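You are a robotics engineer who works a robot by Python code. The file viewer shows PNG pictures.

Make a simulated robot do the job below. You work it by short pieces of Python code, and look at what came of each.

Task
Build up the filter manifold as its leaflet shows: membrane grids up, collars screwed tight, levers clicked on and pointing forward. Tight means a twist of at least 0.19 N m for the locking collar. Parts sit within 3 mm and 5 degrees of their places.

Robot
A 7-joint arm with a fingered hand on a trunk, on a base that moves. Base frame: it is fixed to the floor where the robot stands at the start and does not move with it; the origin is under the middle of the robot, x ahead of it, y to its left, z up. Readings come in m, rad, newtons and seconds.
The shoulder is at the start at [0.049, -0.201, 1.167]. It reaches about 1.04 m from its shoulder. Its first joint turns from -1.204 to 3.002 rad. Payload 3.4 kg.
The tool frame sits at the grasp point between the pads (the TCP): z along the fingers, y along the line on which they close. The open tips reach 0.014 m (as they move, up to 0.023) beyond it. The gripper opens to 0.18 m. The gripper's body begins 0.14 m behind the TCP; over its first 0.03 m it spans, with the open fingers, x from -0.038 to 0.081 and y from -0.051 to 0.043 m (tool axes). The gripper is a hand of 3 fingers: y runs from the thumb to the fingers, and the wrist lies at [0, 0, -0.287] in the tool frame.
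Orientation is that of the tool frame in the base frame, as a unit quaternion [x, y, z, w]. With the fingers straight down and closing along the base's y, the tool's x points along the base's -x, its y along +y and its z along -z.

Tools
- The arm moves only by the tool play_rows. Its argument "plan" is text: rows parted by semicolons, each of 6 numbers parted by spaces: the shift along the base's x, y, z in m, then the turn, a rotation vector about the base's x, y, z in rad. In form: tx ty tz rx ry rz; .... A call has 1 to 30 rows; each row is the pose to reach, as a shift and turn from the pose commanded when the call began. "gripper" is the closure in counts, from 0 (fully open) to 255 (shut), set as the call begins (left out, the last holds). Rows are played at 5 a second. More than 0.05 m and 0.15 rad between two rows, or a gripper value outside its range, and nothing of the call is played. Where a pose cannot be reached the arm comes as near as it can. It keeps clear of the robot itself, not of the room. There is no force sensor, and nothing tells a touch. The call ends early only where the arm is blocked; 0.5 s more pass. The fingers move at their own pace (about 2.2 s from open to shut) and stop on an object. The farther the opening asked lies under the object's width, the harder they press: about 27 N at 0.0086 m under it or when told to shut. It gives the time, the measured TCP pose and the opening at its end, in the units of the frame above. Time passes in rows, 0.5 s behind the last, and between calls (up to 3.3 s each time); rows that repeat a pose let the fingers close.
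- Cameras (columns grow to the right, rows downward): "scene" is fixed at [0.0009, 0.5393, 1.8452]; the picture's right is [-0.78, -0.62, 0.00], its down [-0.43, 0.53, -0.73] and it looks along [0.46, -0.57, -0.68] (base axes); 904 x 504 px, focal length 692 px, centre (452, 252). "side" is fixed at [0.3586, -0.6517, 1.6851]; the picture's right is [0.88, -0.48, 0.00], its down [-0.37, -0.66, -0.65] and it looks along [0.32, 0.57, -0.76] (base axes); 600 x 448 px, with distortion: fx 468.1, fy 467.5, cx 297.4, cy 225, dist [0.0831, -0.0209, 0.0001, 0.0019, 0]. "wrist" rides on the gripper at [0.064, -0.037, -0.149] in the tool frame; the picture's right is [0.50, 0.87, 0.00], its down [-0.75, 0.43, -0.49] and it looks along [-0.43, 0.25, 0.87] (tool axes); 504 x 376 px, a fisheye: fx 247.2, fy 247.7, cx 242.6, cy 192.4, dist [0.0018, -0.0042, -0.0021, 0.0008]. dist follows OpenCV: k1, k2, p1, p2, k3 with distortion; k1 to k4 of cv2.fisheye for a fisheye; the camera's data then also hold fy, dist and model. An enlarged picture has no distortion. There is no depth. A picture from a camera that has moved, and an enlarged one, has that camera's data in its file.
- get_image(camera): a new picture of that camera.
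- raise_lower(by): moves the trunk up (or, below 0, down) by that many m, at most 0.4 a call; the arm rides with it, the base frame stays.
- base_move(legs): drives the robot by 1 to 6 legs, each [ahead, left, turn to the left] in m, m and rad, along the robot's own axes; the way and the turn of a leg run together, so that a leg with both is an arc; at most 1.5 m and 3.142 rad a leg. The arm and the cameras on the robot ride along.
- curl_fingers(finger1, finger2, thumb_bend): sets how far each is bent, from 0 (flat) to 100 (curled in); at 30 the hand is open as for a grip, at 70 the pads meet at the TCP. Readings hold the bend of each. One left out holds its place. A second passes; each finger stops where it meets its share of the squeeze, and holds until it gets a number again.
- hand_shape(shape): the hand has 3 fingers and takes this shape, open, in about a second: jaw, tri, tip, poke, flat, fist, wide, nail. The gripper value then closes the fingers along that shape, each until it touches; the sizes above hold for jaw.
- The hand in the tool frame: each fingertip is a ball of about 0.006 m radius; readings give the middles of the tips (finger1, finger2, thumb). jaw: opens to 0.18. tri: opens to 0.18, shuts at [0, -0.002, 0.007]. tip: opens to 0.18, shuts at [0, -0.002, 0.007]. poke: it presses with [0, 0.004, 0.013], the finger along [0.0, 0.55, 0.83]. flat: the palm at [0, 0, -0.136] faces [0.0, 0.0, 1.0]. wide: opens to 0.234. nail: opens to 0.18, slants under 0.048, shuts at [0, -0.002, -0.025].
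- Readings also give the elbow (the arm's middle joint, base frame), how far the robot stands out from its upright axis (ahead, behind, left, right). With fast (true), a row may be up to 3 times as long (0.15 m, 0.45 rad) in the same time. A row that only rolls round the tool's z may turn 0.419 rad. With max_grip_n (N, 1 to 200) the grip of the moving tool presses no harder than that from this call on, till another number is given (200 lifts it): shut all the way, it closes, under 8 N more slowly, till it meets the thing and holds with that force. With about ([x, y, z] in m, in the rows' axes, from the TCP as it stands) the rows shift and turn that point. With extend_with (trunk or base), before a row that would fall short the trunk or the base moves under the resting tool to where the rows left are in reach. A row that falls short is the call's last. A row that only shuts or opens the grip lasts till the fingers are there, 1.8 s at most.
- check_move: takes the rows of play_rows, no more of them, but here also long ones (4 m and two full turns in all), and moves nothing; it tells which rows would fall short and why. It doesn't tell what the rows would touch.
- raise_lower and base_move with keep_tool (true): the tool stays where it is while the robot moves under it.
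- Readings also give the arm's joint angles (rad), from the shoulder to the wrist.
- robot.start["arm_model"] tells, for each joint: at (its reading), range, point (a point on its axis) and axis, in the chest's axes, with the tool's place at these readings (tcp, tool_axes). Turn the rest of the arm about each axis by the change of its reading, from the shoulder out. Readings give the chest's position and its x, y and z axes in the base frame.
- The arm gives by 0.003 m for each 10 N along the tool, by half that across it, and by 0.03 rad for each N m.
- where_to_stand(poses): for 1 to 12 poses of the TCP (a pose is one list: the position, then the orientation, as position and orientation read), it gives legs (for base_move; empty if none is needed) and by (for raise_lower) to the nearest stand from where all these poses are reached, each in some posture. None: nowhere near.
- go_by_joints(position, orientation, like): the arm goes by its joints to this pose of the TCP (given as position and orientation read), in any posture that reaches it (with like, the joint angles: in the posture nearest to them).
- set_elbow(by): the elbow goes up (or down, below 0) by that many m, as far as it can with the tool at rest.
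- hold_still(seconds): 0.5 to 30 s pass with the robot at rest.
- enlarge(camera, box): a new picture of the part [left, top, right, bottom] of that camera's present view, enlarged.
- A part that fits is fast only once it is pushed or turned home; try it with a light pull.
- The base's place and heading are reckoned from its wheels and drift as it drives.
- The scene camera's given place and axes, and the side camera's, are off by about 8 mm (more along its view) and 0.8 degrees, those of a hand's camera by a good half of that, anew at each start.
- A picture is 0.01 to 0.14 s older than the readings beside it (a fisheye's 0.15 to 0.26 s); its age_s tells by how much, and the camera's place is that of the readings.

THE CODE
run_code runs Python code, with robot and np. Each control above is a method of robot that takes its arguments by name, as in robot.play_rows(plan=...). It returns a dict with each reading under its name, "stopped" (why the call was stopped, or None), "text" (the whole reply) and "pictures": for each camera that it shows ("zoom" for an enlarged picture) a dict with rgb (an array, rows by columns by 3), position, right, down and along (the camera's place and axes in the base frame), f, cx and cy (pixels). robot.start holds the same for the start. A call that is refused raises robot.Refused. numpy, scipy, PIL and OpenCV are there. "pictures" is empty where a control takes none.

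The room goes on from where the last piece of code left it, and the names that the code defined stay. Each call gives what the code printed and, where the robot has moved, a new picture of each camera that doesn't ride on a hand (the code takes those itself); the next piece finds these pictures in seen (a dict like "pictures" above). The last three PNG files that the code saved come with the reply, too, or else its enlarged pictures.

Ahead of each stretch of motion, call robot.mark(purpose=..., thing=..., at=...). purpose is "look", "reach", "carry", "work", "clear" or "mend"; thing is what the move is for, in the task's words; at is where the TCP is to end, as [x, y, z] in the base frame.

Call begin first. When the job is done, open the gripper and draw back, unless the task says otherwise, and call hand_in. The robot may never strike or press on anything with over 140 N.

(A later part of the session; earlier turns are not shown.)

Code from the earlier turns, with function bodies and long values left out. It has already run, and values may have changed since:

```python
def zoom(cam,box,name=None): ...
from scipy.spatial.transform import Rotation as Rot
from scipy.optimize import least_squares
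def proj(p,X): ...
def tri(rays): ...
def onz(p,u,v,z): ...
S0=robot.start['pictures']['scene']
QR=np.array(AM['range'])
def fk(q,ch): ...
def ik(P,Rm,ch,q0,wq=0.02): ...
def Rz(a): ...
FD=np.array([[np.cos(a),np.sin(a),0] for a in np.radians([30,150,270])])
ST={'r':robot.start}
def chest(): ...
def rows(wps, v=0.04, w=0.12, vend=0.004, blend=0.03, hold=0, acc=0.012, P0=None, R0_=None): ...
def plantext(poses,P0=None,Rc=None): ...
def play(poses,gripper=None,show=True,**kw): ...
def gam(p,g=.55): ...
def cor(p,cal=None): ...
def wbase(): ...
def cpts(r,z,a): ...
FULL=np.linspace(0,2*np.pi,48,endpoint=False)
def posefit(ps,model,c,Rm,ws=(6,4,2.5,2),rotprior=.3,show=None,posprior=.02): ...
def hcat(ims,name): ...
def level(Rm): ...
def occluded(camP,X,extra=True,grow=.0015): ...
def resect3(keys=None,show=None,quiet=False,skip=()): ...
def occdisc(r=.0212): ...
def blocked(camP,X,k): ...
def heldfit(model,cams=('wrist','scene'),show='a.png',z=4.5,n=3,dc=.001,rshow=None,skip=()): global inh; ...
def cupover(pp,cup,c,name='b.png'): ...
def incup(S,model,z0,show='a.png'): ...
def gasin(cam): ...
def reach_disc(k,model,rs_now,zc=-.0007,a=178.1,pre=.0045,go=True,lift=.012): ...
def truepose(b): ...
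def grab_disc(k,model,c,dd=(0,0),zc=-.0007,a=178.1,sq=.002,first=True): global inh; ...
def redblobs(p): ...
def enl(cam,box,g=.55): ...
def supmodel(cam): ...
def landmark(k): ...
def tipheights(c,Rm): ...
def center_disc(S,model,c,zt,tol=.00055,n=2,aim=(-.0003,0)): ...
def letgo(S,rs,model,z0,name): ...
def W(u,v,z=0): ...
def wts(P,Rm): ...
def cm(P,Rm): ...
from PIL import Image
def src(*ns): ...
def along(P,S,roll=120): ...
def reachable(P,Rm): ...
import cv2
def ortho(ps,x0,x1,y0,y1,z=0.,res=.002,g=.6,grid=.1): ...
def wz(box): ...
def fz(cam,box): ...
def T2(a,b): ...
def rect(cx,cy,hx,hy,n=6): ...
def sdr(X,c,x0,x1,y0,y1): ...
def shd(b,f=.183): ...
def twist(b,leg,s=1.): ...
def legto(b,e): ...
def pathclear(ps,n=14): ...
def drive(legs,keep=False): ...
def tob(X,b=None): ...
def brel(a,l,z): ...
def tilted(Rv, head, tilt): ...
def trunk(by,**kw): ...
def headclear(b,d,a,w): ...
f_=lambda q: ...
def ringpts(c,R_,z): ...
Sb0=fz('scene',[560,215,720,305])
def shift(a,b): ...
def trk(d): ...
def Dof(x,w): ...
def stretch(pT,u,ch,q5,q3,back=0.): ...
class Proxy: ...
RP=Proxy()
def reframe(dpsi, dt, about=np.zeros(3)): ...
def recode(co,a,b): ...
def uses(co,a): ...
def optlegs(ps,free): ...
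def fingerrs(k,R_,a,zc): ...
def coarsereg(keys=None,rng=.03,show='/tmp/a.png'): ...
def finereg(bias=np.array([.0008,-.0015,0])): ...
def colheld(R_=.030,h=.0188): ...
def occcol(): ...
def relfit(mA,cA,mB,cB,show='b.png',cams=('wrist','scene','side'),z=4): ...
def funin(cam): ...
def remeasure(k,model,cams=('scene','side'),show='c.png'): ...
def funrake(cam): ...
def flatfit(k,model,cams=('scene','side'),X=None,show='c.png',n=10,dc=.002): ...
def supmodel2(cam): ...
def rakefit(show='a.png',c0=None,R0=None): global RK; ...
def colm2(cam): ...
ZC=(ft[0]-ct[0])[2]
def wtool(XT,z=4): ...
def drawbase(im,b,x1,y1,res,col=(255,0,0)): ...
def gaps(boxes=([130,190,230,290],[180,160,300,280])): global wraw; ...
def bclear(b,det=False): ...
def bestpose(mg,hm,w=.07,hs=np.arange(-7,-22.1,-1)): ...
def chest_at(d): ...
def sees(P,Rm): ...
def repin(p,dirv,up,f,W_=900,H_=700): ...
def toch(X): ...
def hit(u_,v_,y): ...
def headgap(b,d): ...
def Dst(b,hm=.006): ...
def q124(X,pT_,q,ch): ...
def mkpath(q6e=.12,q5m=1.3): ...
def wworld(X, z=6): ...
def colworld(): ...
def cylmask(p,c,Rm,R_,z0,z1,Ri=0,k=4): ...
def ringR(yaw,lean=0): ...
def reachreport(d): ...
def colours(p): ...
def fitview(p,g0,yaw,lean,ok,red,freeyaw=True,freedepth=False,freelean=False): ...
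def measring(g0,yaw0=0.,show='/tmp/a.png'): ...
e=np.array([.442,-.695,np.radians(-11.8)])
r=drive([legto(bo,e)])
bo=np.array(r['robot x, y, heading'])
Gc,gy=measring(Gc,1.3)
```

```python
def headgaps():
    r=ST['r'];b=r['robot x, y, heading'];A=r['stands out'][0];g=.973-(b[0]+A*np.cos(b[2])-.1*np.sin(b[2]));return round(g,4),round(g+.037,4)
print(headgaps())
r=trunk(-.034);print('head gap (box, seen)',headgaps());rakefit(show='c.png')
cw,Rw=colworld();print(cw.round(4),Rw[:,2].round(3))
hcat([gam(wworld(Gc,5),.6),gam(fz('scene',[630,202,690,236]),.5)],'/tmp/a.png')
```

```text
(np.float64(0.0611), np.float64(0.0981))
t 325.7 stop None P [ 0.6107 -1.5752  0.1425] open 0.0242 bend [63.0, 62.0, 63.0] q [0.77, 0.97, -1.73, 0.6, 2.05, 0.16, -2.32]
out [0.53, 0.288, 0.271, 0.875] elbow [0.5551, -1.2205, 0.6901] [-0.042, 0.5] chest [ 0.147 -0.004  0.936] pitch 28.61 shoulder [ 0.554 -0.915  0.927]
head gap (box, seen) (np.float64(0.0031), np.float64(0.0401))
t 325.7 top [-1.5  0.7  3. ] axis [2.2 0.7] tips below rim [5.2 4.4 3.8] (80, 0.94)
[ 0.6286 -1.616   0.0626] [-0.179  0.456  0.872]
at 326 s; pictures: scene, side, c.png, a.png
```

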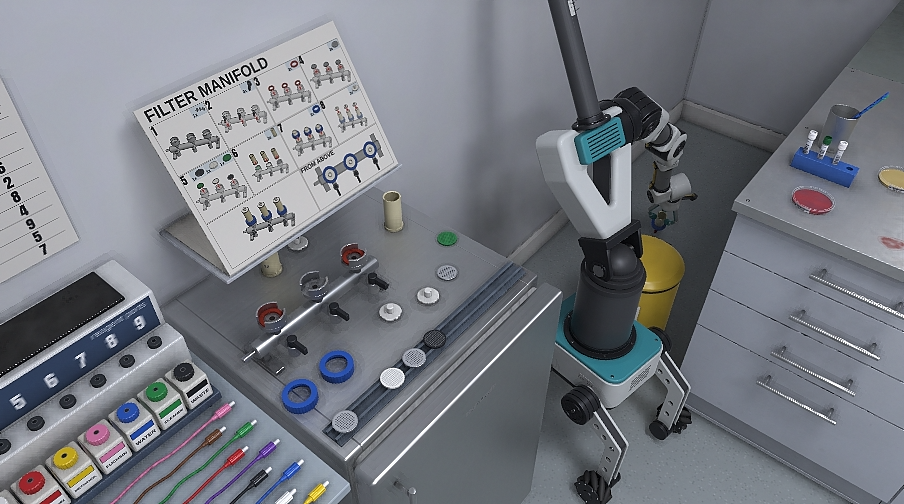

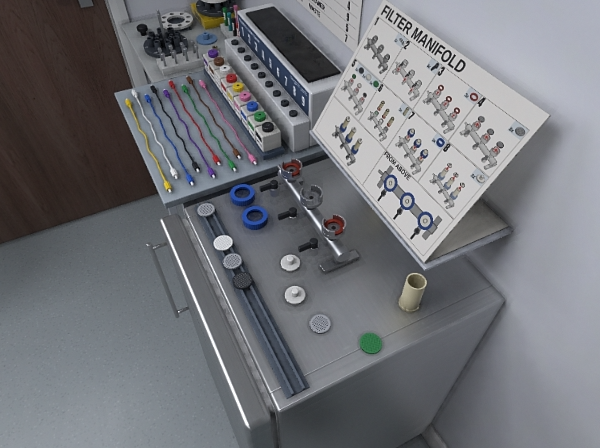

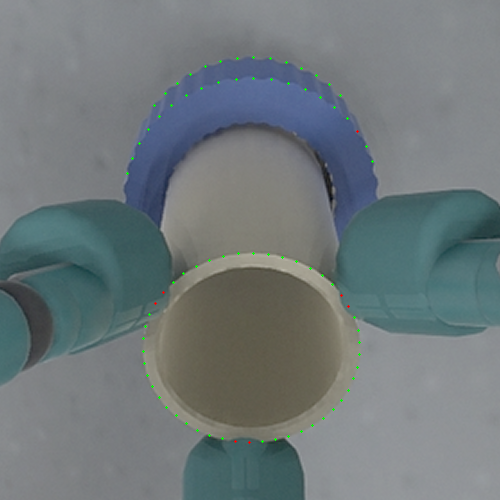

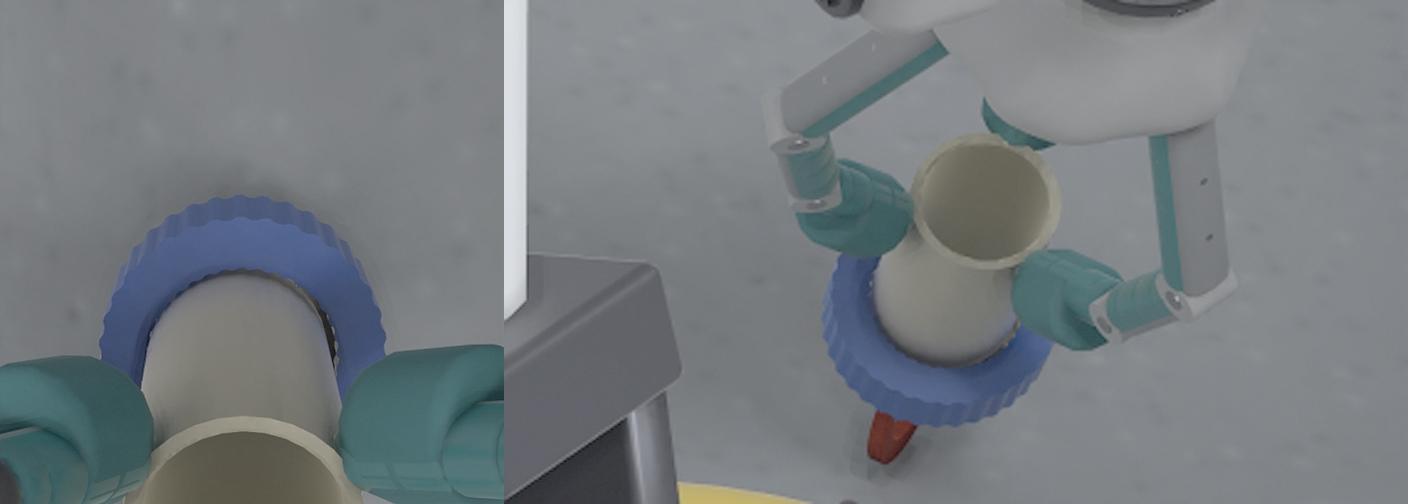

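```python
RI=.0257
def hookof(P,Rm):
    c,Rk=RK;Rw=Rm@Rk;cw=P+Rm@c-Rw[:,2]*(ZC+.0188);ax=-Rw[:,2];n=Rz(gy)@[1,0,0];e=np.cross(ax,n);e/=np.linalg.norm(e);e*=np.sign(e[2]);return cw+e*RI,ax,e
def fke(q):
    P_,R_,_=fk(q,chest());return P_+FKE[0],FKE[1]@R_
def setfke():
    global FKE
    P_,R_,_=fk(np.array(ST['r']['joint angles']),chest());FKE=(ST['P']-P_,ST['R']@R_.T)
setfke();print(FKE[0].round(4),np.degrees(Rot.from_matrix(FKE[1]).as_rotvec()).round(2))
def solvehook(H,camoff=-25,q4min=.2,qi=None,wq=.002):
    n=Rz(gy)@[1,0,0];qi=np.array([.75,.8,-2.0,.4,1.57,.02,-2.2]) if qi is None else qi
    def f(q):
        P_,R_=fke(q);h,ax,e=hookof(P_,R_);cam=R_@-FD[1]
        return np.r_[(h-H)*100,(ax@n)*1.0,(np.arctan2(cam@n,cam@e)-np.radians(camoff))*.1,wq*(q[4]-1.57)*10,wq*q[5]*30]
    lo=QR[:,0].copy();lo[3]=q4min;s=least_squares(f,qi,bounds=(lo,QR[:,1]));P_,R_=fke(s.x);return s.x,P_,R_,hookof(P_,R_)
yv=Rz(gy)@[0,1,0];top=Gc+[0,0,.02115]
for a,b in ((0,-.006),(-.004,.002),(0,0),(0,.002),(.004,.002),(.008,.002)):
    H=top-yv*a-[0,0,b];q,P_,R_,(h,ax,e)=solvehook(H);print(a,b,np.round(q,2),'miss',((h-H)*1000).round(1),'axis',ax.round(3))
```

```text
[-0.001  -0.0032 -0.0056] [ 0.35  0.05 -0.14]
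0 -0.006 [ 0.77  0.74 -1.9   0.25  1.57 -0.   -1.63] miss [-0.1  0.5  0.7] axis [ 0.031 -0.487 -0.873]
-0.004 0.002 [ 0.77  0.73 -1.91  0.25  1.56 -0.   -0.64] miss [-0.3  2.5  3.1] axis [ 0.048 -0.457 -0.888]
0 0 [ 0.77  0.73 -1.91  0.25  1.56 -0.   -0.53] miss [-0.4  3.1  3.8] axis [ 0.051 -0.459 -0.887]
0 0.002 [ 0.77  0.73 -1.91  0.25  1.55 -0.   -0.42] miss [-0.5  4.   5. ] axis [ 0.055 -0.457 -0.888]
0.004 0.002 [ 0.77  0.73 -1.92  0.25  1.55 -0.   -0.29] miss [-0.6  5.6  6.9] axis [ 0.058 -0.459 -0.887]
0.008 0.002 [ 0.77  0.74 -1.91  0.25  1.55 -0.   -0.23] miss [-0.8  7.3  8.8] axis [ 0.061 -0.461 -0.885]
at 326 s; pictures: none, as the robot has not moved
```

```python
A0=ST['r']['stands out'][0];T0=ST['r']['trunk travel left (down, up)'][0];z0=ST['r']['chest position'][2]
for i in range(3):
    r=trunk(-.0037);dA=r['stands out'][0]-A0;dT=r['trunk travel left (down, up)'][0]-T0
    print('   trunk',round(dT,4),'chest dz',round(r['chest position'][2]-z0,4),'mast advance',round(dA,4),'expected',round(dT*1.75,4),headgaps())
    if r['stopped'] or dA<dT*1.75-.004: print('NOT FREE');r=trunk(.005);break
rakefit(show='c.png');setfke()
```

```text
t 326.6 stop None P [ 0.6115 -1.5749  0.1374] open 0.0242 bend [63.0, 62.0, 63.0] q [0.77, 0.97, -1.7, 0.6, 2.05, 0.15, -2.34]
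out [0.536, 0.288, 0.271, 0.875] elbow [0.5556, -1.2224, 0.6873] [-0.038, 0.504] chest [ 0.15  -0.002  0.932] pitch 29.1 shoulder [ 0.557 -0.914  0.923]
   trunk 0.004 chest dz -0.0042 mast advance 0.006 expected 0.007 (np.float64(-0.0027), np.float64(0.0343))
t 327.4 stop None P [ 0.611  -1.5751  0.1346] open 0.0242 bend [63.0, 62.0, 63.0] q [0.78, 0.98, -1.7, 0.61, 2.06, 0.16, -2.35]
out [0.543, 0.288, 0.271, 0.875] elbow [0.5586, -1.2212, 0.6852] [-0.035, 0.508] chest [ 0.152 -0.003  0.927] pitch 29.59 shoulder [ 0.559 -0.915  0.918]
   trunk 0.007 chest dz -0.009 mast advance 0.013 expected 0.0122 (np.float64(-0.0096), np.float64(0.0274))
t 328.2 stop None P [ 0.6093 -1.576   0.1308] open 0.0242 bend [63.0, 62.0, 63.0] q [0.78, 0.98, -1.7, 0.61, 2.06, 0.16, -2.35]
out [0.549, 0.288, 0.271, 0.876] elbow [0.558, -1.2225, 0.6777] [-0.031, 0.512] chest [ 0.154 -0.004  0.923] pitch 30.06 shoulder [ 0.561 -0.917  0.914]
   trunk 0.011 chest dz -0.0124 mast advance 0.019 expected 0.0193 (np.float64(-0.0155), np.float64(0.0215))
t 328.2 top [-1.5  0.7  2.9] axis [2.2 0.8] tips below rim [5.2 4.5 3.9] (78, 0.95)
at 328 s; pictures: scene, side, c.png
```

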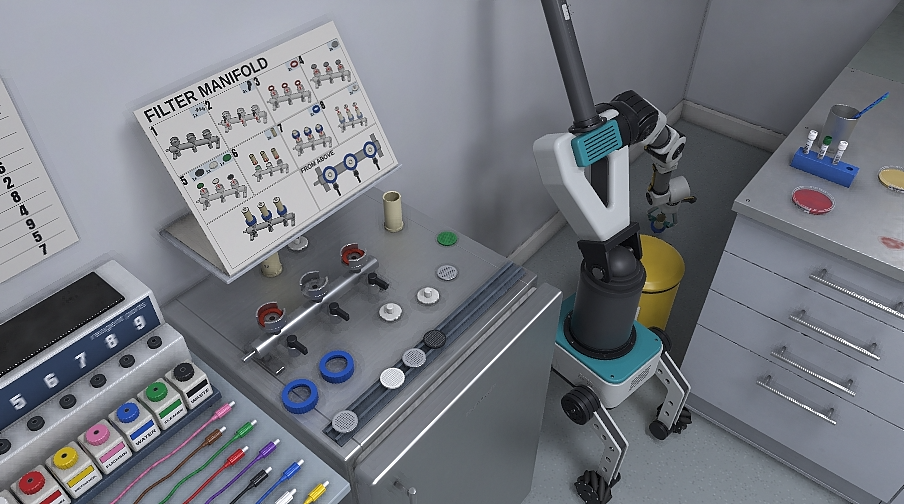

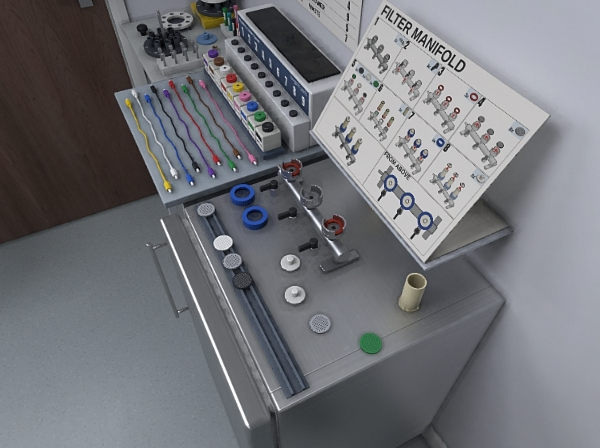

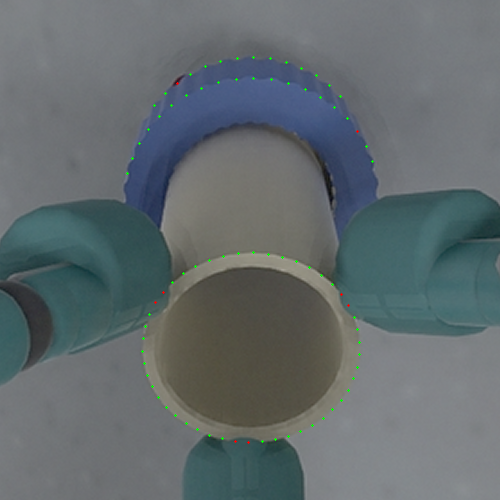

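```python
def solvehook(H,camoff=-28,q4min=.2,qi=None,wq=.002):
    n=Rz(gy)@[1,0,0];qi=np.array([.75,.8,-2.0,.4,1.57,.02,-2.2]) if qi is None else qi
    def f(q):
        P_,R_=fke(q);h,ax,e=hookof(P_,R_);cam=R_@-FD[1]
        return np.r_[(h-H)*100,(ax@n)*1.0,(np.arctan2(cam@n,cam@e)-np.radians(camoff))*2,wq*(q[4]-1.57)*10,wq*q[5]*30]
    lo=QR[:,0].copy();lo[3]=q4min;s=least_squares(f,qi,bounds=(lo,QR[:,1]));P_,R_=fke(s.x);return s.x,P_,R_,hookof(P_,R_)
print(FKE[0].round(4),hookof(ST['P'],ST['R']))
for a,b in ((0,-.007),(0,0),(0,.002),(0,.004),(.004,.002),(.008,.002)):
    H=top-yv*a-[0,0,b];q,P_,R_,(h,ax,e)=solvehook(H);print(a,b,np.round(q,2),'miss',((h-H)*1000).round(1),'axis',ax.round(3))
qc,Pc,Rc,_=solvehook(top-[0,0,.003])
Ppre=Pc+[0,0,.010];ps_=rows([(Ppre,Rc)],v=.012,w=.07,acc=.004,vend=.002,hold=1);q=np.array(ST['r']['joint angles'])
for P_,R_ in ps_:
    q,e_=ik(P_-FKE[0],FKE[1].T@R_,chest(),q,.03);h,ax,e=hookof(P_,R_);print(((h-top)*1000).round(1),'plane clear',round(((Gc-h)@ax-.0212)*1000,1),np.round(q,2),round(e_,4))
print(RP.check_move(plan=plantext(ps_))['text'].split('\nt:')[0][:300])
```

```text
[-0.003  -0.0022 -0.0059] (array([ 0.6277, -1.6395,  0.063 ]), array([ 0.1788, -0.4563, -0.8717]), array([ 0.0203, -0.8841,  0.4669]))
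0 -0.007 [ 0.93  0.91 -2.06  0.53  1.57  0.   -2.05] miss [0. 0. 0.] axis [ 0.01  -0.425 -0.905]
0 0 [ 0.88  0.85 -2.04  0.44  1.57 -0.   -2.05] miss [ 0. -0.  0.] axis [ 0.01  -0.449 -0.893]
0 0.002 [ 0.87  0.83 -2.03  0.4   1.57 -0.   -2.04] miss [ 0. -0.  0.] axis [ 0.011 -0.459 -0.888]
0 0.004 [ 0.85  0.8  -2.03  0.36  1.57 -0.   -2.04] miss [ 0. -0.  0.] axis [ 0.011 -0.472 -0.882]
0.004 0.002 [ 0.83  0.78 -2.02  0.31  1.57 -0.   -2.03] miss [ 0. -0.  0.] axis [ 0.011 -0.489 -0.872]
0.008 0.002 [ 0.79  0.75 -1.83  0.25  1.57 -0.   -2.19] miss [-0.1  1.3  1.5] axis [ 0.037 -0.509 -0.86 ]
[-7.1 -3.9 18. ] plane clear 12.5 [ 0.79  0.98 -1.72  0.61  2.08  0.15 -2.38] 0.0003
[-6.3 -3.3 16.6] plane clear 11.4 [ 0.83  0.97 -1.78  0.6   2.13  0.13 -2.44] 0.0006
[-5.3 -2.5 14.7] plane clear 9.9 [ 0.88  0.96 -1.88  0.58  2.21  0.11 -2.52] 0.0009
[-4.2 -1.9 12.8] plane clear 8.5 [ 0.93  0.93 -1.98  0.57  2.29  0.09 -2.59] 0.0008
[-3.2 -1.3 11.2] plane clear 7.2 [ 0.97  0.91 -2.09  0.54  2.36  0.07 -2.63] 0.0007
[-2.1 -0.8  9.7] plane clear 5.9 [ 1.    0.88 -2.2   0.52  2.41  0.05 -2.67] 0.0006
[-1.3 -0.4  8.5] plane clear 4.9 [ 1.02  0.85 -2.29  0.5   2.45  0.04 -2.69] 0.0005
[-0.6 -0.2  7.7] plane clear 4.3 [ 1.03  0.83 -2.35  0.48  2.48  0.02 -2.7 ] 0.0003
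[-0.2 -0.   7.2] plane clear 3.9 [ 1.04  0.82 -2.39  0.47  2.49  0.01 -2.7 ] 0.0002
[0. 0. 7.] plane clear 3.7 [ 1.04  0.81 -2.4   0.46  2.5   0.01 -2.7 ] 0.0001
[0. 0. 7.] plane clear 3.7 [ 1.04  0.81 -2.4   0.46  2.5   0.01 -2.7 ] 0.0
every row is in reach
fingertips at the last pose, as now bent (base frame): [[0.615, -1.576, 0.116], [0.649, -1.556, 0.107], [0.65, -1.59, 0.126]]
at 328 s; pictures: scene, side
```

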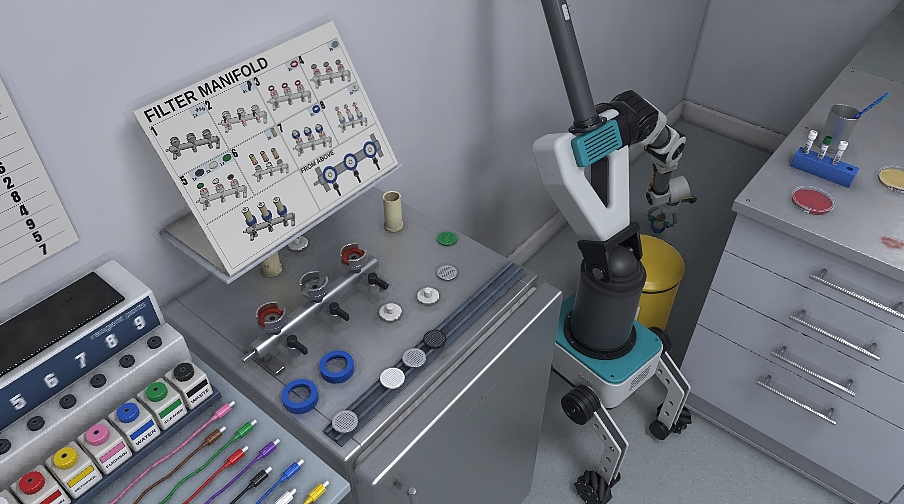

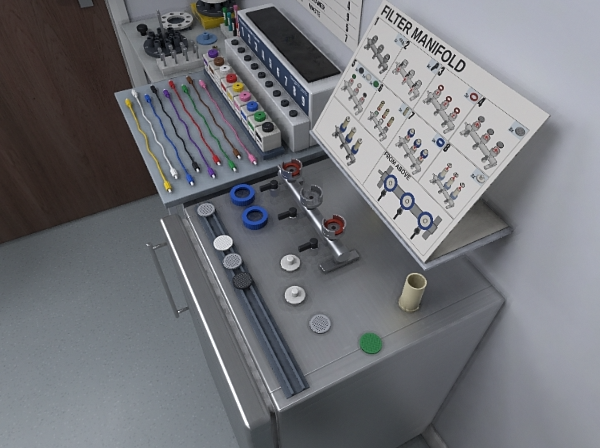

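```python
def hookof(P,Rm):
    c,Rk=RK;Rw=Rm@Rk;cw=P+Rm@c-Rw[:,2]*(ZC+.0188);ax=-Rw[:,2];e=np.array([0,0,1.])-ax*ax[2];e/=np.linalg.norm(e);return cw+e*RI,ax,e
def solvehook(H,axn=.1,camoff=-28,q4min=.2):
    n=Rz(gy)@[1,0,0];qi=np.array([.75,.8,-1.8,.4,1.57,.02,-2.2])
    def f(q):
        P_,R_=fke(q);h,ax,e=hookof(P_,R_);cam=R_@-FD[1]
        return np.r_[(h-H)*100,(ax@n-axn)*1.0,(np.arctan2(cam@n,cam@e)-np.radians(camoff))*2,.02*(q[4]-1.57),.06*q[5]]
    lo=QR[:,0].copy();lo[3]=q4min;s=least_squares(f,qi,bounds=(lo,QR[:,1]));P_,R_=fke(s.x);return s.x,P_,R_,hookof(P_,R_)
def simrows(ps,q=None):
    q=np.array(ST['r']['joint angles']) if q is None else q;em=0
    for P_,R_ in ps: q,e_=ik(P_-FKE[0],FKE[1].T@R_,chest(),q,.03);em=max(em,e_)
    return q,em
for axn in (.0,.06,.1,.14):
  for co in (-28,-40):
    qc,Pc,Rc,hk=solvehook(top-yv*.003-[0,0,.002],axn,co)
    p1=rows([(Pc+[0,0,.010],Rc)],v=.012,w=.07,acc=.004,vend=.002);q1,e1=simrows(p1);p2=rows([(Pc,Rc)],v=.003,acc=.003,P0=p1[-1][0],R0_=Rc,hold=1);q2,e2=simrows(p2,q1)
    print(axn,co,np.round(qc,2),hk[1].round(2),'|',np.round(q2,2),round(e2,4),RP.check_move(plan=plantext(p1+p2))['text'].split('\n')[0][:110])
```

```text
0.0 -28 [ 0.85  0.79 -2.03  0.34  1.57 -0.   -2.03] [ 0.01 -0.48 -0.88] | [ 0.87  0.78 -2.02  0.33  1.86 -0.03 -2.34] 0.0086 every row is in reach
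0.0 -40 [ 0.85  0.8  -2.02  0.35  1.57 -0.   -1.83] [ 0.01 -0.47 -0.88] | [ 0.87  0.79 -1.97  0.33  1.86 -0.04 -2.18] 0.0088 every row is in reach
0.06 -28 [ 0.76  0.81 -1.61  0.34  1.57  0.   -2.41] [ 0.07 -0.48 -0.87] | [ 0.82  0.81 -1.85  0.35  1.84  0.03 -2.48] 0.0072 every row is in reach
0.06 -40 [ 0.76  0.81 -1.61  0.35  1.57  0.   -2.23] [ 0.07 -0.48 -0.88] | [ 0.81  0.81 -1.77  0.35  1.84  0.01 -2.37] 0.0074 every row is in reach
0.1 -28 [ 0.7   0.79 -1.29  0.32  1.57  0.   -2.71] [ 0.11 -0.5  -0.86] | [ 0.78  0.79 -1.84  0.32  1.88  0.1  -2.53] 0.0073 every row is in reach
0.1 -40 [ 0.7   0.79 -1.28  0.32  1.57  0.   -2.53] [ 0.11 -0.5  -0.86] | [ 0.78  0.8  -1.76  0.33  1.87  0.08 -2.41] 0.0072 every row is in reach
0.14 -28 [ 0.67  0.74 -0.99  0.26  1.57 -0.   -2.99] [ 0.13 -0.54 -0.83] | [ 0.76  0.75 -1.77  0.28  2.02  0.12 -2.74] 0.0098 every row is in reach
0.14 -40 [ 0.67  0.74 -0.96  0.26  1.57 -0.   -2.85] [ 0.14 -0.54 -0.83] | [ 0.76  0.76 -1.71  0.28  2.02  0.12 -2.61] 0.0094 every row is in reach
at 328 s; pictures: scene, side
```

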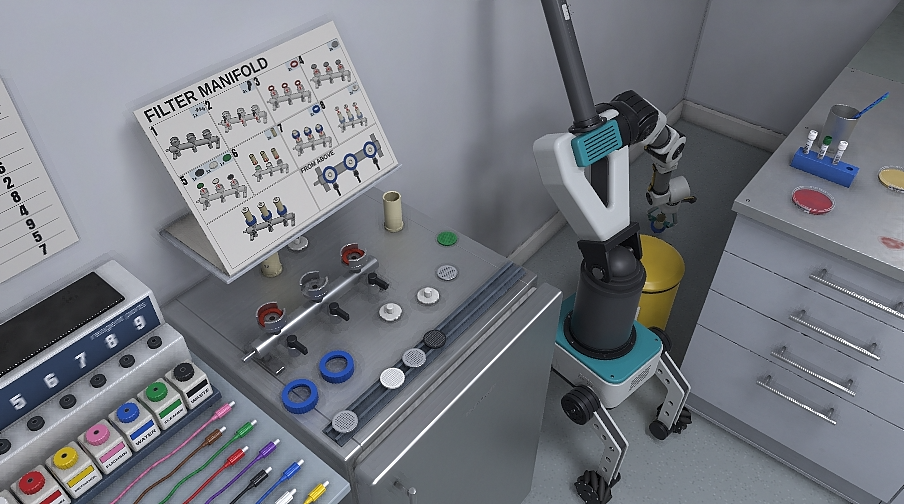

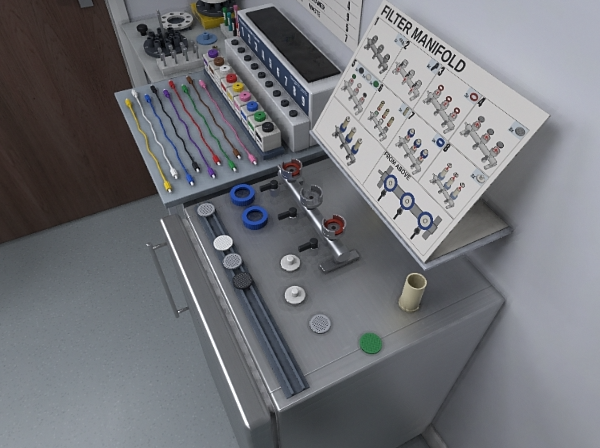

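```python
qc,Pc,Rc,hk=solvehook(top-yv*.003-[0,0,.002],.06,-28)
p1=rows([(Pc+[0,0,.0105],Rc)],v=.012,w=.07,acc=.004,vend=.002,hold=1)
r=play(p1);print(r['stands out'],r['trunk travel left (down, up)'],headgaps());rakefit(show='c.png');setfke()
print('hook-top by reading',((hookof(ST['P'],ST['R'])[0]-top)*1000).round(1))
try: G2,gy2=measring(Gc,gy)
except Exception as ex: print(ex);hcat([gam(wworld(Gc,6),.6),gam(fz('scene',[630,202,690,236]),.5)],'/tmp/a.png')
```

```text
t 331.1 stop None P [ 0.6257 -1.5718  0.1206] open 0.0242 bend [63.0, 62.0, 63.0] q [0.99, 0.85, -2.26, 0.49, 2.44, 0.09, -2.79] | err mm [ 1.3  1.6 -0.1] deg [ 0.07  0.16 -0.07]
[0.55, 0.288, 0.271, 0.859] [-0.031, 0.512] (np.float64(-0.0165), np.float64(0.0205))
t 331.1 top [-1.5  0.8  2.9] axis [1.7 0.7] tips below rim [5.1 4.7 3.9] (78, 0.95)
hook-top by reading [ 1.9 -0.9  8.1]
Singular matrix
at 331 s; pictures: scene, side, c.png, b.png, a.png
```

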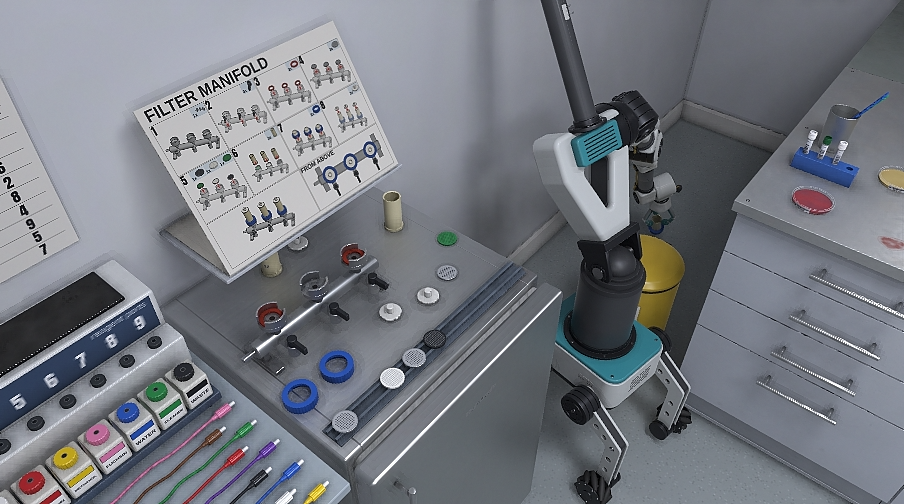

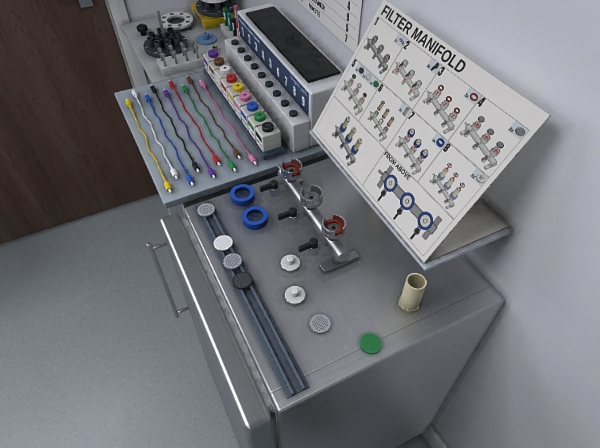

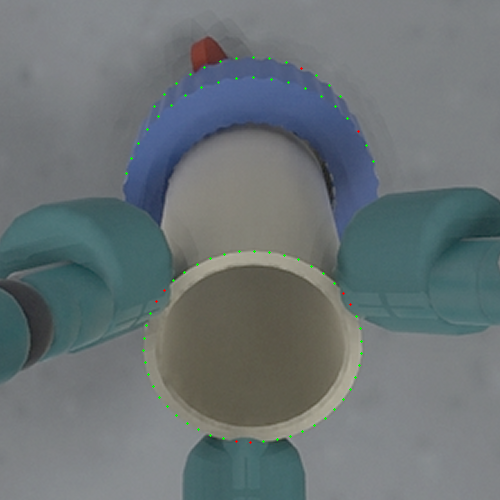

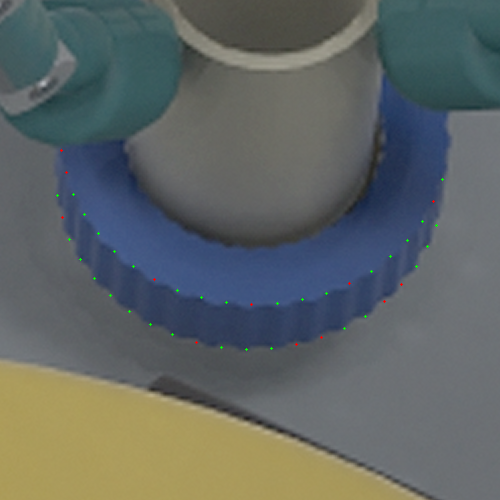

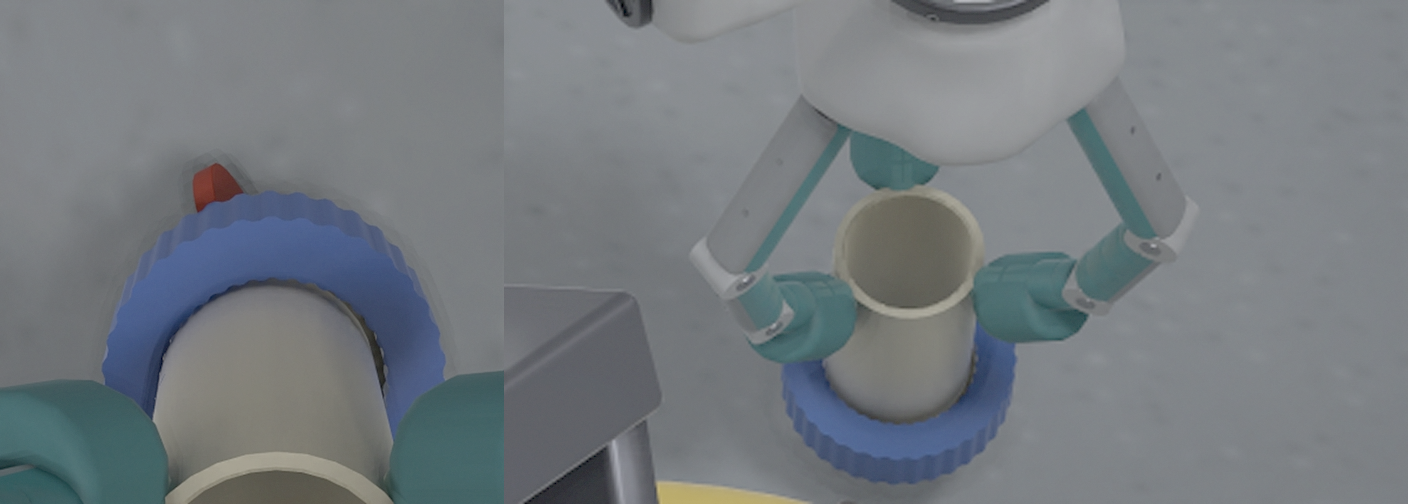

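```python
def sceneray(p,g0,yaw):
    red,_,_=colours(p);u_,v_=proj(p,g0)[0];ok=np.zeros(red.shape,bool);k=int(p['f']*.035/2.7);ok[max(0,int(v_-k)):int(v_+k),max(0,int(u_-k)):int(u_+k)]=True
    c,yw,_=fitview(p,np.array(g0),yaw,0,ok,red);return c,yw
gm,_=sceneray(Sb0,[.620,-1.652,.021],1.);gm=onz(Sb0,*proj(Sb0,gm)[0],.0212);print('ring in map',gm.round(4))
def measring2(g0,gm):
    g0=np.array(g0);cw,Rw=colworld();tp=ST['P']+ST['R']@RK[0]
    pw=wworld(g0,6);u_,v_=proj(cor(S0),cw+[-.012,-.015,.02])[0];raw=zoom('scene',[int(u_-36),int(v_-20),int(u_+36),int(v_+20)]);raw['cam']='scene'
    def model(cam):
        a=FULL[np.cos(FULL-np.arctan2(cam[1],cam[0]))>-.1];return [cpts(.0298,-ZC,a),cpts(.0298,-ZC-.0188,a[np.cos(a-np.arctan2(cam[1],cam[0]))>.1])]
    ps=cor(raw);red,blue,teal=colours(ps);yy,xx=np.nonzero(blue>.6);m=cylmask(ps,cw,Rw,.030,0,.0188);y2,x2=np.nonzero(m>.5)
    dist=np.linalg.norm(cw-ps['position'])*.95;d0=(ps['right']*(xx.min()-x2.min())+ps['down']*(yy.max()-y2.max()))*dist/ps['f']
    o=posefit([raw],model,tp+d0,Rw,ws=(4,3,2),rotprior=1e-4,posprior=.003,show='b.png');sft=o[0]-tp
    rs_=(ps['position']-sft,(gm-ps['position'])/np.linalg.norm(gm-ps['position']))
    red,blue,teal=colours(pw);occ=cv2.dilate(((cylmask(pw,cw,Rw,.0303,0,.0188)>.1)|teal|(cylmask(pw,cw,Rw,.0195,0,.088)>.1)).astype(np.uint8),np.ones((3,3),np.uint8))>0
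    c,yw,_=fitview(pw,g0,gy,0,~occ,red,freeyaw=False);rw=(pw['position'],(c-pw['position'])/np.linalg.norm(c-pw['position']))
    i=gam(pw,.55);m=cylmask(pw,c,ringR(yw),.02115,-.0021,.0021,.01397);cs,_=cv2.findContours((m>.5).astype(np.uint8),cv2.RETR_LIST,cv2.CHAIN_APPROX_NONE);cv2.drawContours(i,cs,-1,(0,255,0),1);Image.fromarray(i).resize((1008,1008),Image.BICUBIC).save('/tmp/a.png')
    X,e=tri([rs_,rw]);h=hookof(ST['P'],ST['R'])[0]
    print('shift',(sft*1000).round(1),o[2],'tri',X.round(4),'miss',np.round(np.array(e)*1000,1),'angle',np.degrees(np.arccos(rs_[1]@rw[1])).round(1),'hook-top',((h-X-[0,0,.02115])*1000).round(1))
    for z in (.018,.021,.024,.027): Xw=rw[0]+rw[1]*(z-rw[0][2])/rw[1][2];print('   wrist ray at z',z,((h-Xw-[0,0,.02115])*1000).round(1))
    return X
G2=measring2(Gc,gm)
```

```text
ring in map [ 0.6182 -1.6469  0.0212]
shift [-17.2 -12.5  -1. ] (45, 0.8) tri [ 0.6355 -1.6344  0.0223] miss [0.1 0.1] angle 35.2 hook-top [ 1.5 -1.8  8.9]
   wrist ray at z 0.018 [ 0.5 -0.8 13.2]
   wrist ray at z 0.021 [ 1.1 -1.5 10.2]
   wrist ray at z 0.024 [ 1.7 -2.3  7.2]
   wrist ray at z 0.027 [ 2.4 -3.   4.2]
at 331 s; pictures: b.png, a.png
```

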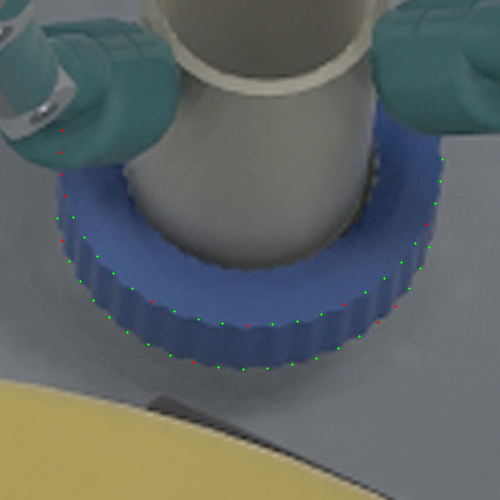

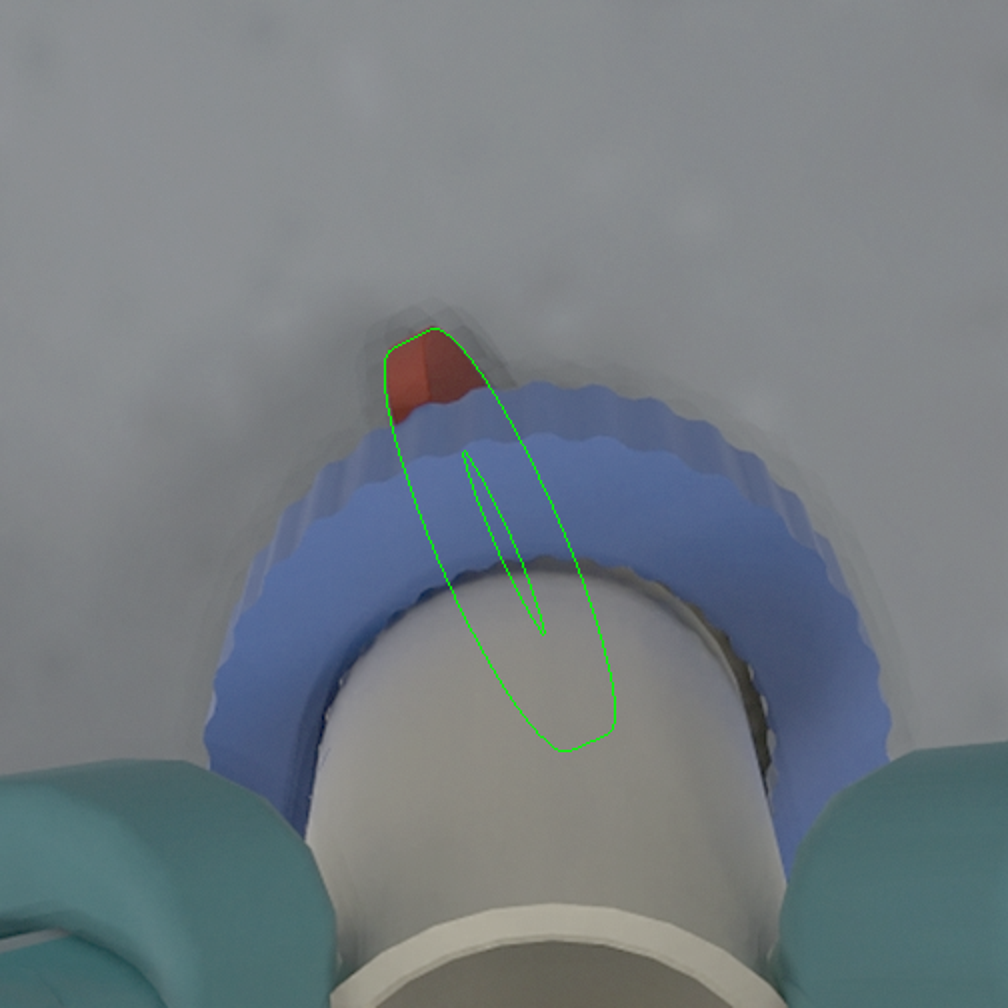

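```python
Gc=G2.copy();gy=1.5;yv=Rz(gy)@[0,1,0];Rc=ST['cR'];P0=ST['cP'].copy()
Pb=P0+[-.0013,-.0008,-.012]
seq=[P0+(Pb-P0)*s for s in (.3,.6,.85,1,1,1)]+[Pb+yv*a+[0,0,z] for a,z in ((.013,0),(.04,0),(.075,.008),(.10,.035),(.11,.05))]
p1=[(P_,Rc) for P_ in seq];print(simrows(p1[:6]),RP.check_move(plan=plantext(p1))['text'].split('\n')[0][:160])
RP.mark(purpose='mend',thing='gasket on the floor, rolled back with the rake',at=seq[-1])
r=play(p1);print(r['stands out'],r['trunk travel left (down, up)']);rakefit(show='c.png')
wraw=wbase();hcat([cv2.resize(gam(wraw,.7),None,fx=1.6,fy=1.6,interpolation=cv2.INTER_CUBIC),gam(fz('scene',[600,195,710,257]),.5)],'/tmp/a.png')
```

```text
(array([ 0.7693,  0.806 , -1.7168,  0.3413,  1.5875,  0.0264, -2.3297]), np.float64(0.02410437367577688)) would fall short: row 4, 5, 6, 7, 8, 9, 10 (row 4: the arm is stretched; short by 0.003 m and 0.0 rad; another posture of the arm reaches the last pose; with ex
t 332.5 stop None P [ 0.6248 -1.5727  0.1102] open 0.0241 bend [63.0, 62.0, 63.0] q [0.76, 0.82, -1.64, 0.35, 1.56, 0.0, -2.37] | err mm [   4.5 -108.4  -48.5] deg [ 0.07  0.16 -0.07]
[0.551, 0.288, 0.271, 0.86] [-0.031, 0.512]
t 332.5 top [-1.7  0.9  3.1] axis [1.5 0.7] tips below rim [4.8 4.5 3.7] (76, 0.97)
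at 333 s; pictures: scene, side, c.png, a.png
```

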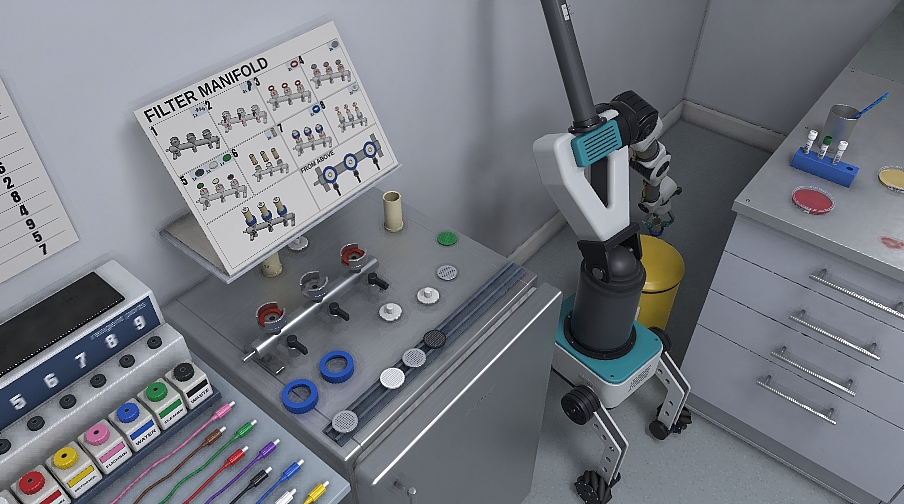

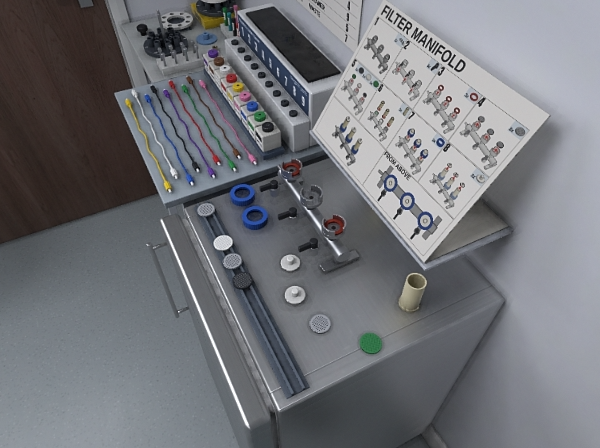

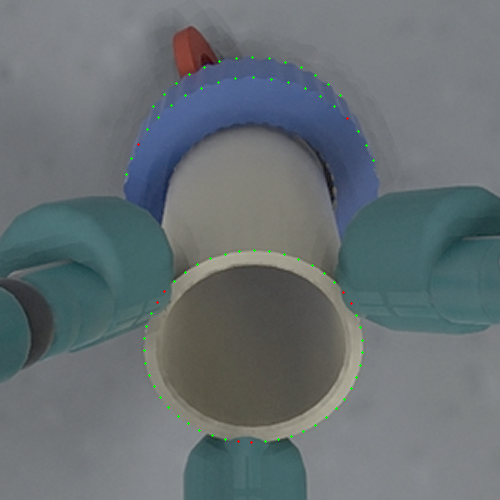

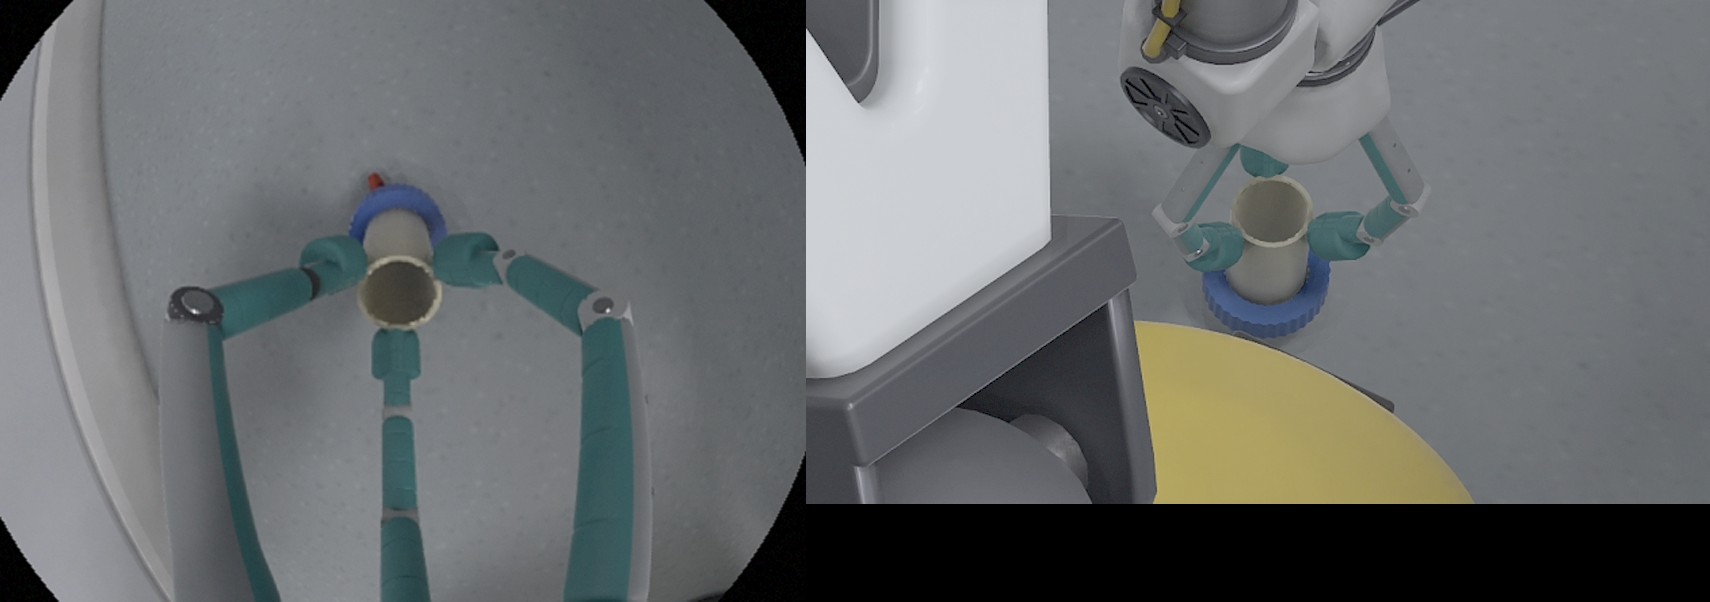

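```python
for s in seq: print(np.round(s[0],4), np.round(np.degrees(Rot.from_matrix(s[1]@seq[3][1].T).as_rotvec()),2))
print(ST['cR']-seq[3][1])
print(yv,gy,Gc,gm)
X=measring2(Gc,gm)
print(hookof(ST['P'],ST['R']))
```

```text
Traceback (most recent call last):
  File "code272", line 1, in <module>
    for s in seq: print(np.round(s[0],4), np.round(np.degrees(Rot.from_matrix(s[1]@seq[3][1].T).as_rotvec()),2))
                                                                              ~~~~^~~~~~~~~~~~
TypeError: unsupported operand type(s) for @: 'numpy.float64' and 'numpy.float64'
at 333 s; pictures: none, as the robot has not moved
```

```python
for s in seq: print(np.round(s,4))
print(yv,gy,Gc,gm)
X=measring2(Gc,gm)
print(hookof(ST['P'],ST['R']))
import inspect
print(type(RP)); 
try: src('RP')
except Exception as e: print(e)
print(robot is RP)
```

```text
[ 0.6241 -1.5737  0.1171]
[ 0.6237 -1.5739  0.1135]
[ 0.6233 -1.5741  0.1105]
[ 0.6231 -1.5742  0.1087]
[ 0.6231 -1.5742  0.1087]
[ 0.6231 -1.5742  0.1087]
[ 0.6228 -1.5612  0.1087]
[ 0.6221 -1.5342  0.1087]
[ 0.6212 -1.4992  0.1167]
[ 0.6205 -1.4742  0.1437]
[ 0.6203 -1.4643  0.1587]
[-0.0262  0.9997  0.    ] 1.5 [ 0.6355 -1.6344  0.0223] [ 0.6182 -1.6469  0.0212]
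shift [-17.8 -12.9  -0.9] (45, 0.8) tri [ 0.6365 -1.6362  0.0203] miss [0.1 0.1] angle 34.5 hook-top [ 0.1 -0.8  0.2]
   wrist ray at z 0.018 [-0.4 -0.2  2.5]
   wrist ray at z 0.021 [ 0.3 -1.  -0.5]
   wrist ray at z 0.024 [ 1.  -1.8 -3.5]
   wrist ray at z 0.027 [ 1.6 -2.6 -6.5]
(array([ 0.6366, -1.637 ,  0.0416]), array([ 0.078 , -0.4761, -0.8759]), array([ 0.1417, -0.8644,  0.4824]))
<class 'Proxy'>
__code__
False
at 333 s; pictures: b.png, a.png
```

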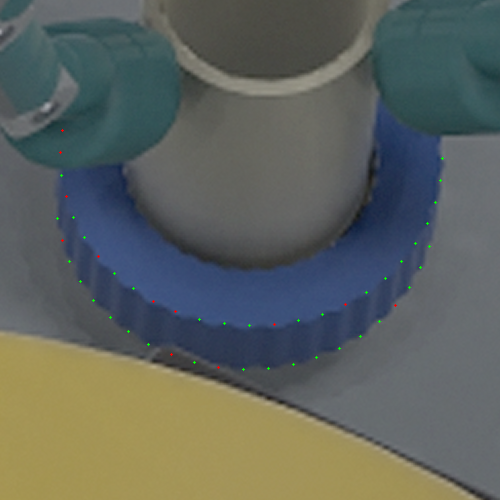

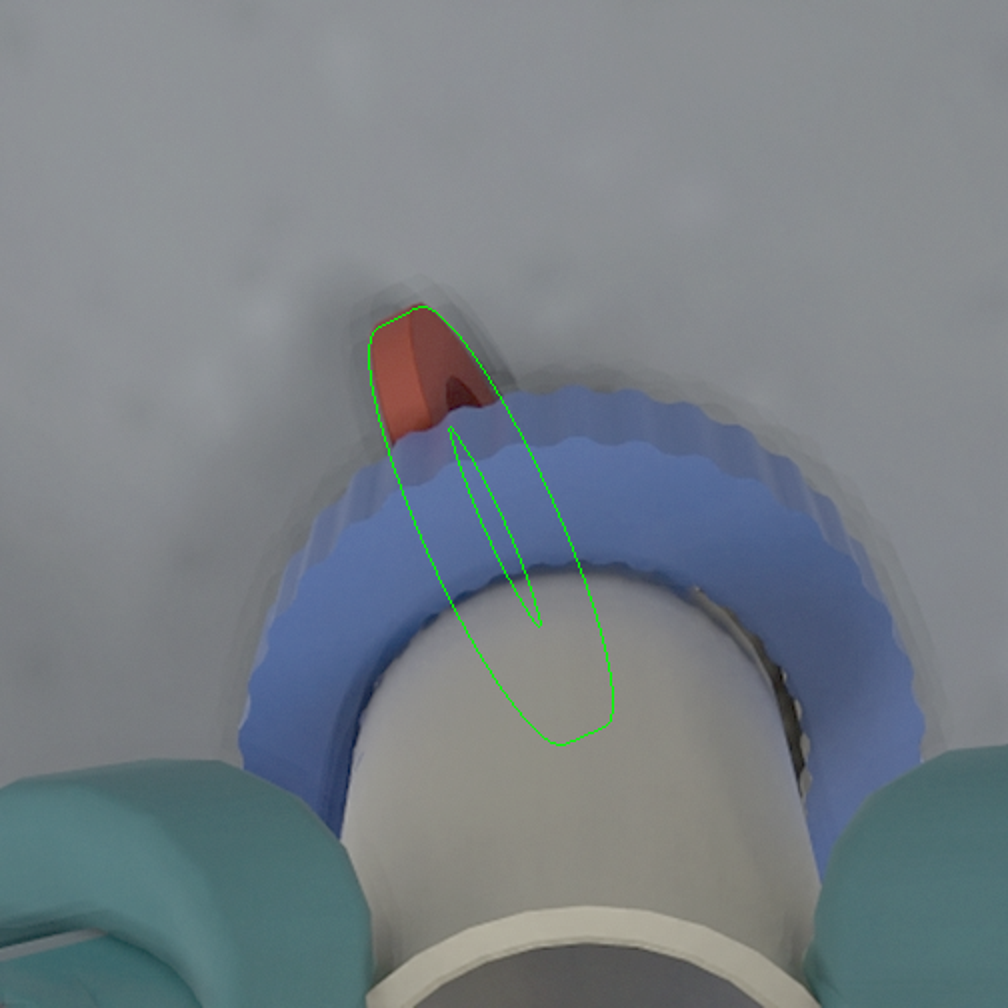

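```python
ST['cP']=Pb.copy()
for d in ([0,0,0],[0,0,-.0005],[0,0,-.002],[0,0,-.005],[0,.0015,.0015],[0,.005,-.002],[0,.013,-.003],[0,.013,-.006]):
    r=RP.check_move(plan=plantext([(Pb+np.array(d),ST['cR'])]))
    print(d,r['text'][:200].replace('\n',' | '))
```

```text
[0, 0, 0] every row is in reach | fingertips at the last pose, as now bent (base frame): [[0.606, -1.579, 0.106], [0.64, -1.557, 0.098], [0.642, -1.591, 0.118]]
[0, 0, -0.0005] every row is in reach | fingertips at the last pose, as now bent (base frame): [[0.606, -1.579, 0.106], [0.64, -1.557, 0.097], [0.642, -1.591, 0.117]]
[0, 0, -0.002] every row is in reach | fingertips at the last pose, as now bent (base frame): [[0.606, -1.579, 0.104], [0.64, -1.557, 0.096], [0.642, -1.591, 0.116]]
[0, 0, -0.005] would fall short: row 1 (row 1: the arm is stretched; short by 0.004 m and 0.0 rad; no clear posture reaches the last pose from here; it does with the base 0.0 m ahead and -0.1 to the left; with exten
[0, 0.0015, 0.0015] every row is in reach | fingertips at the last pose, as now bent (base frame): [[0.606, -1.577, 0.108], [0.64, -1.556, 0.099], [0.642, -1.59, 0.119]]
[0, 0.005, -0.002] every row is in reach | fingertips at the last pose, as now bent (base frame): [[0.606, -1.574, 0.104], [0.64, -1.552, 0.096], [0.642, -1.586, 0.116]]
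[0, 0.013, -0.003] every row is in reach | fingertips at the last pose, as now bent (base frame): [[0.606, -1.566, 0.103], [0.64, -1.544, 0.095], [0.641, -1.578, 0.115]]
[0, 0.013, -0.006] every row is in reach | fingertips at the last pose, as now bent (base frame): [[0.606, -1.566, 0.1], [0.64, -1.544, 0.092], [0.641, -1.578, 0.112]]
at 333 s; pictures: scene, side
```

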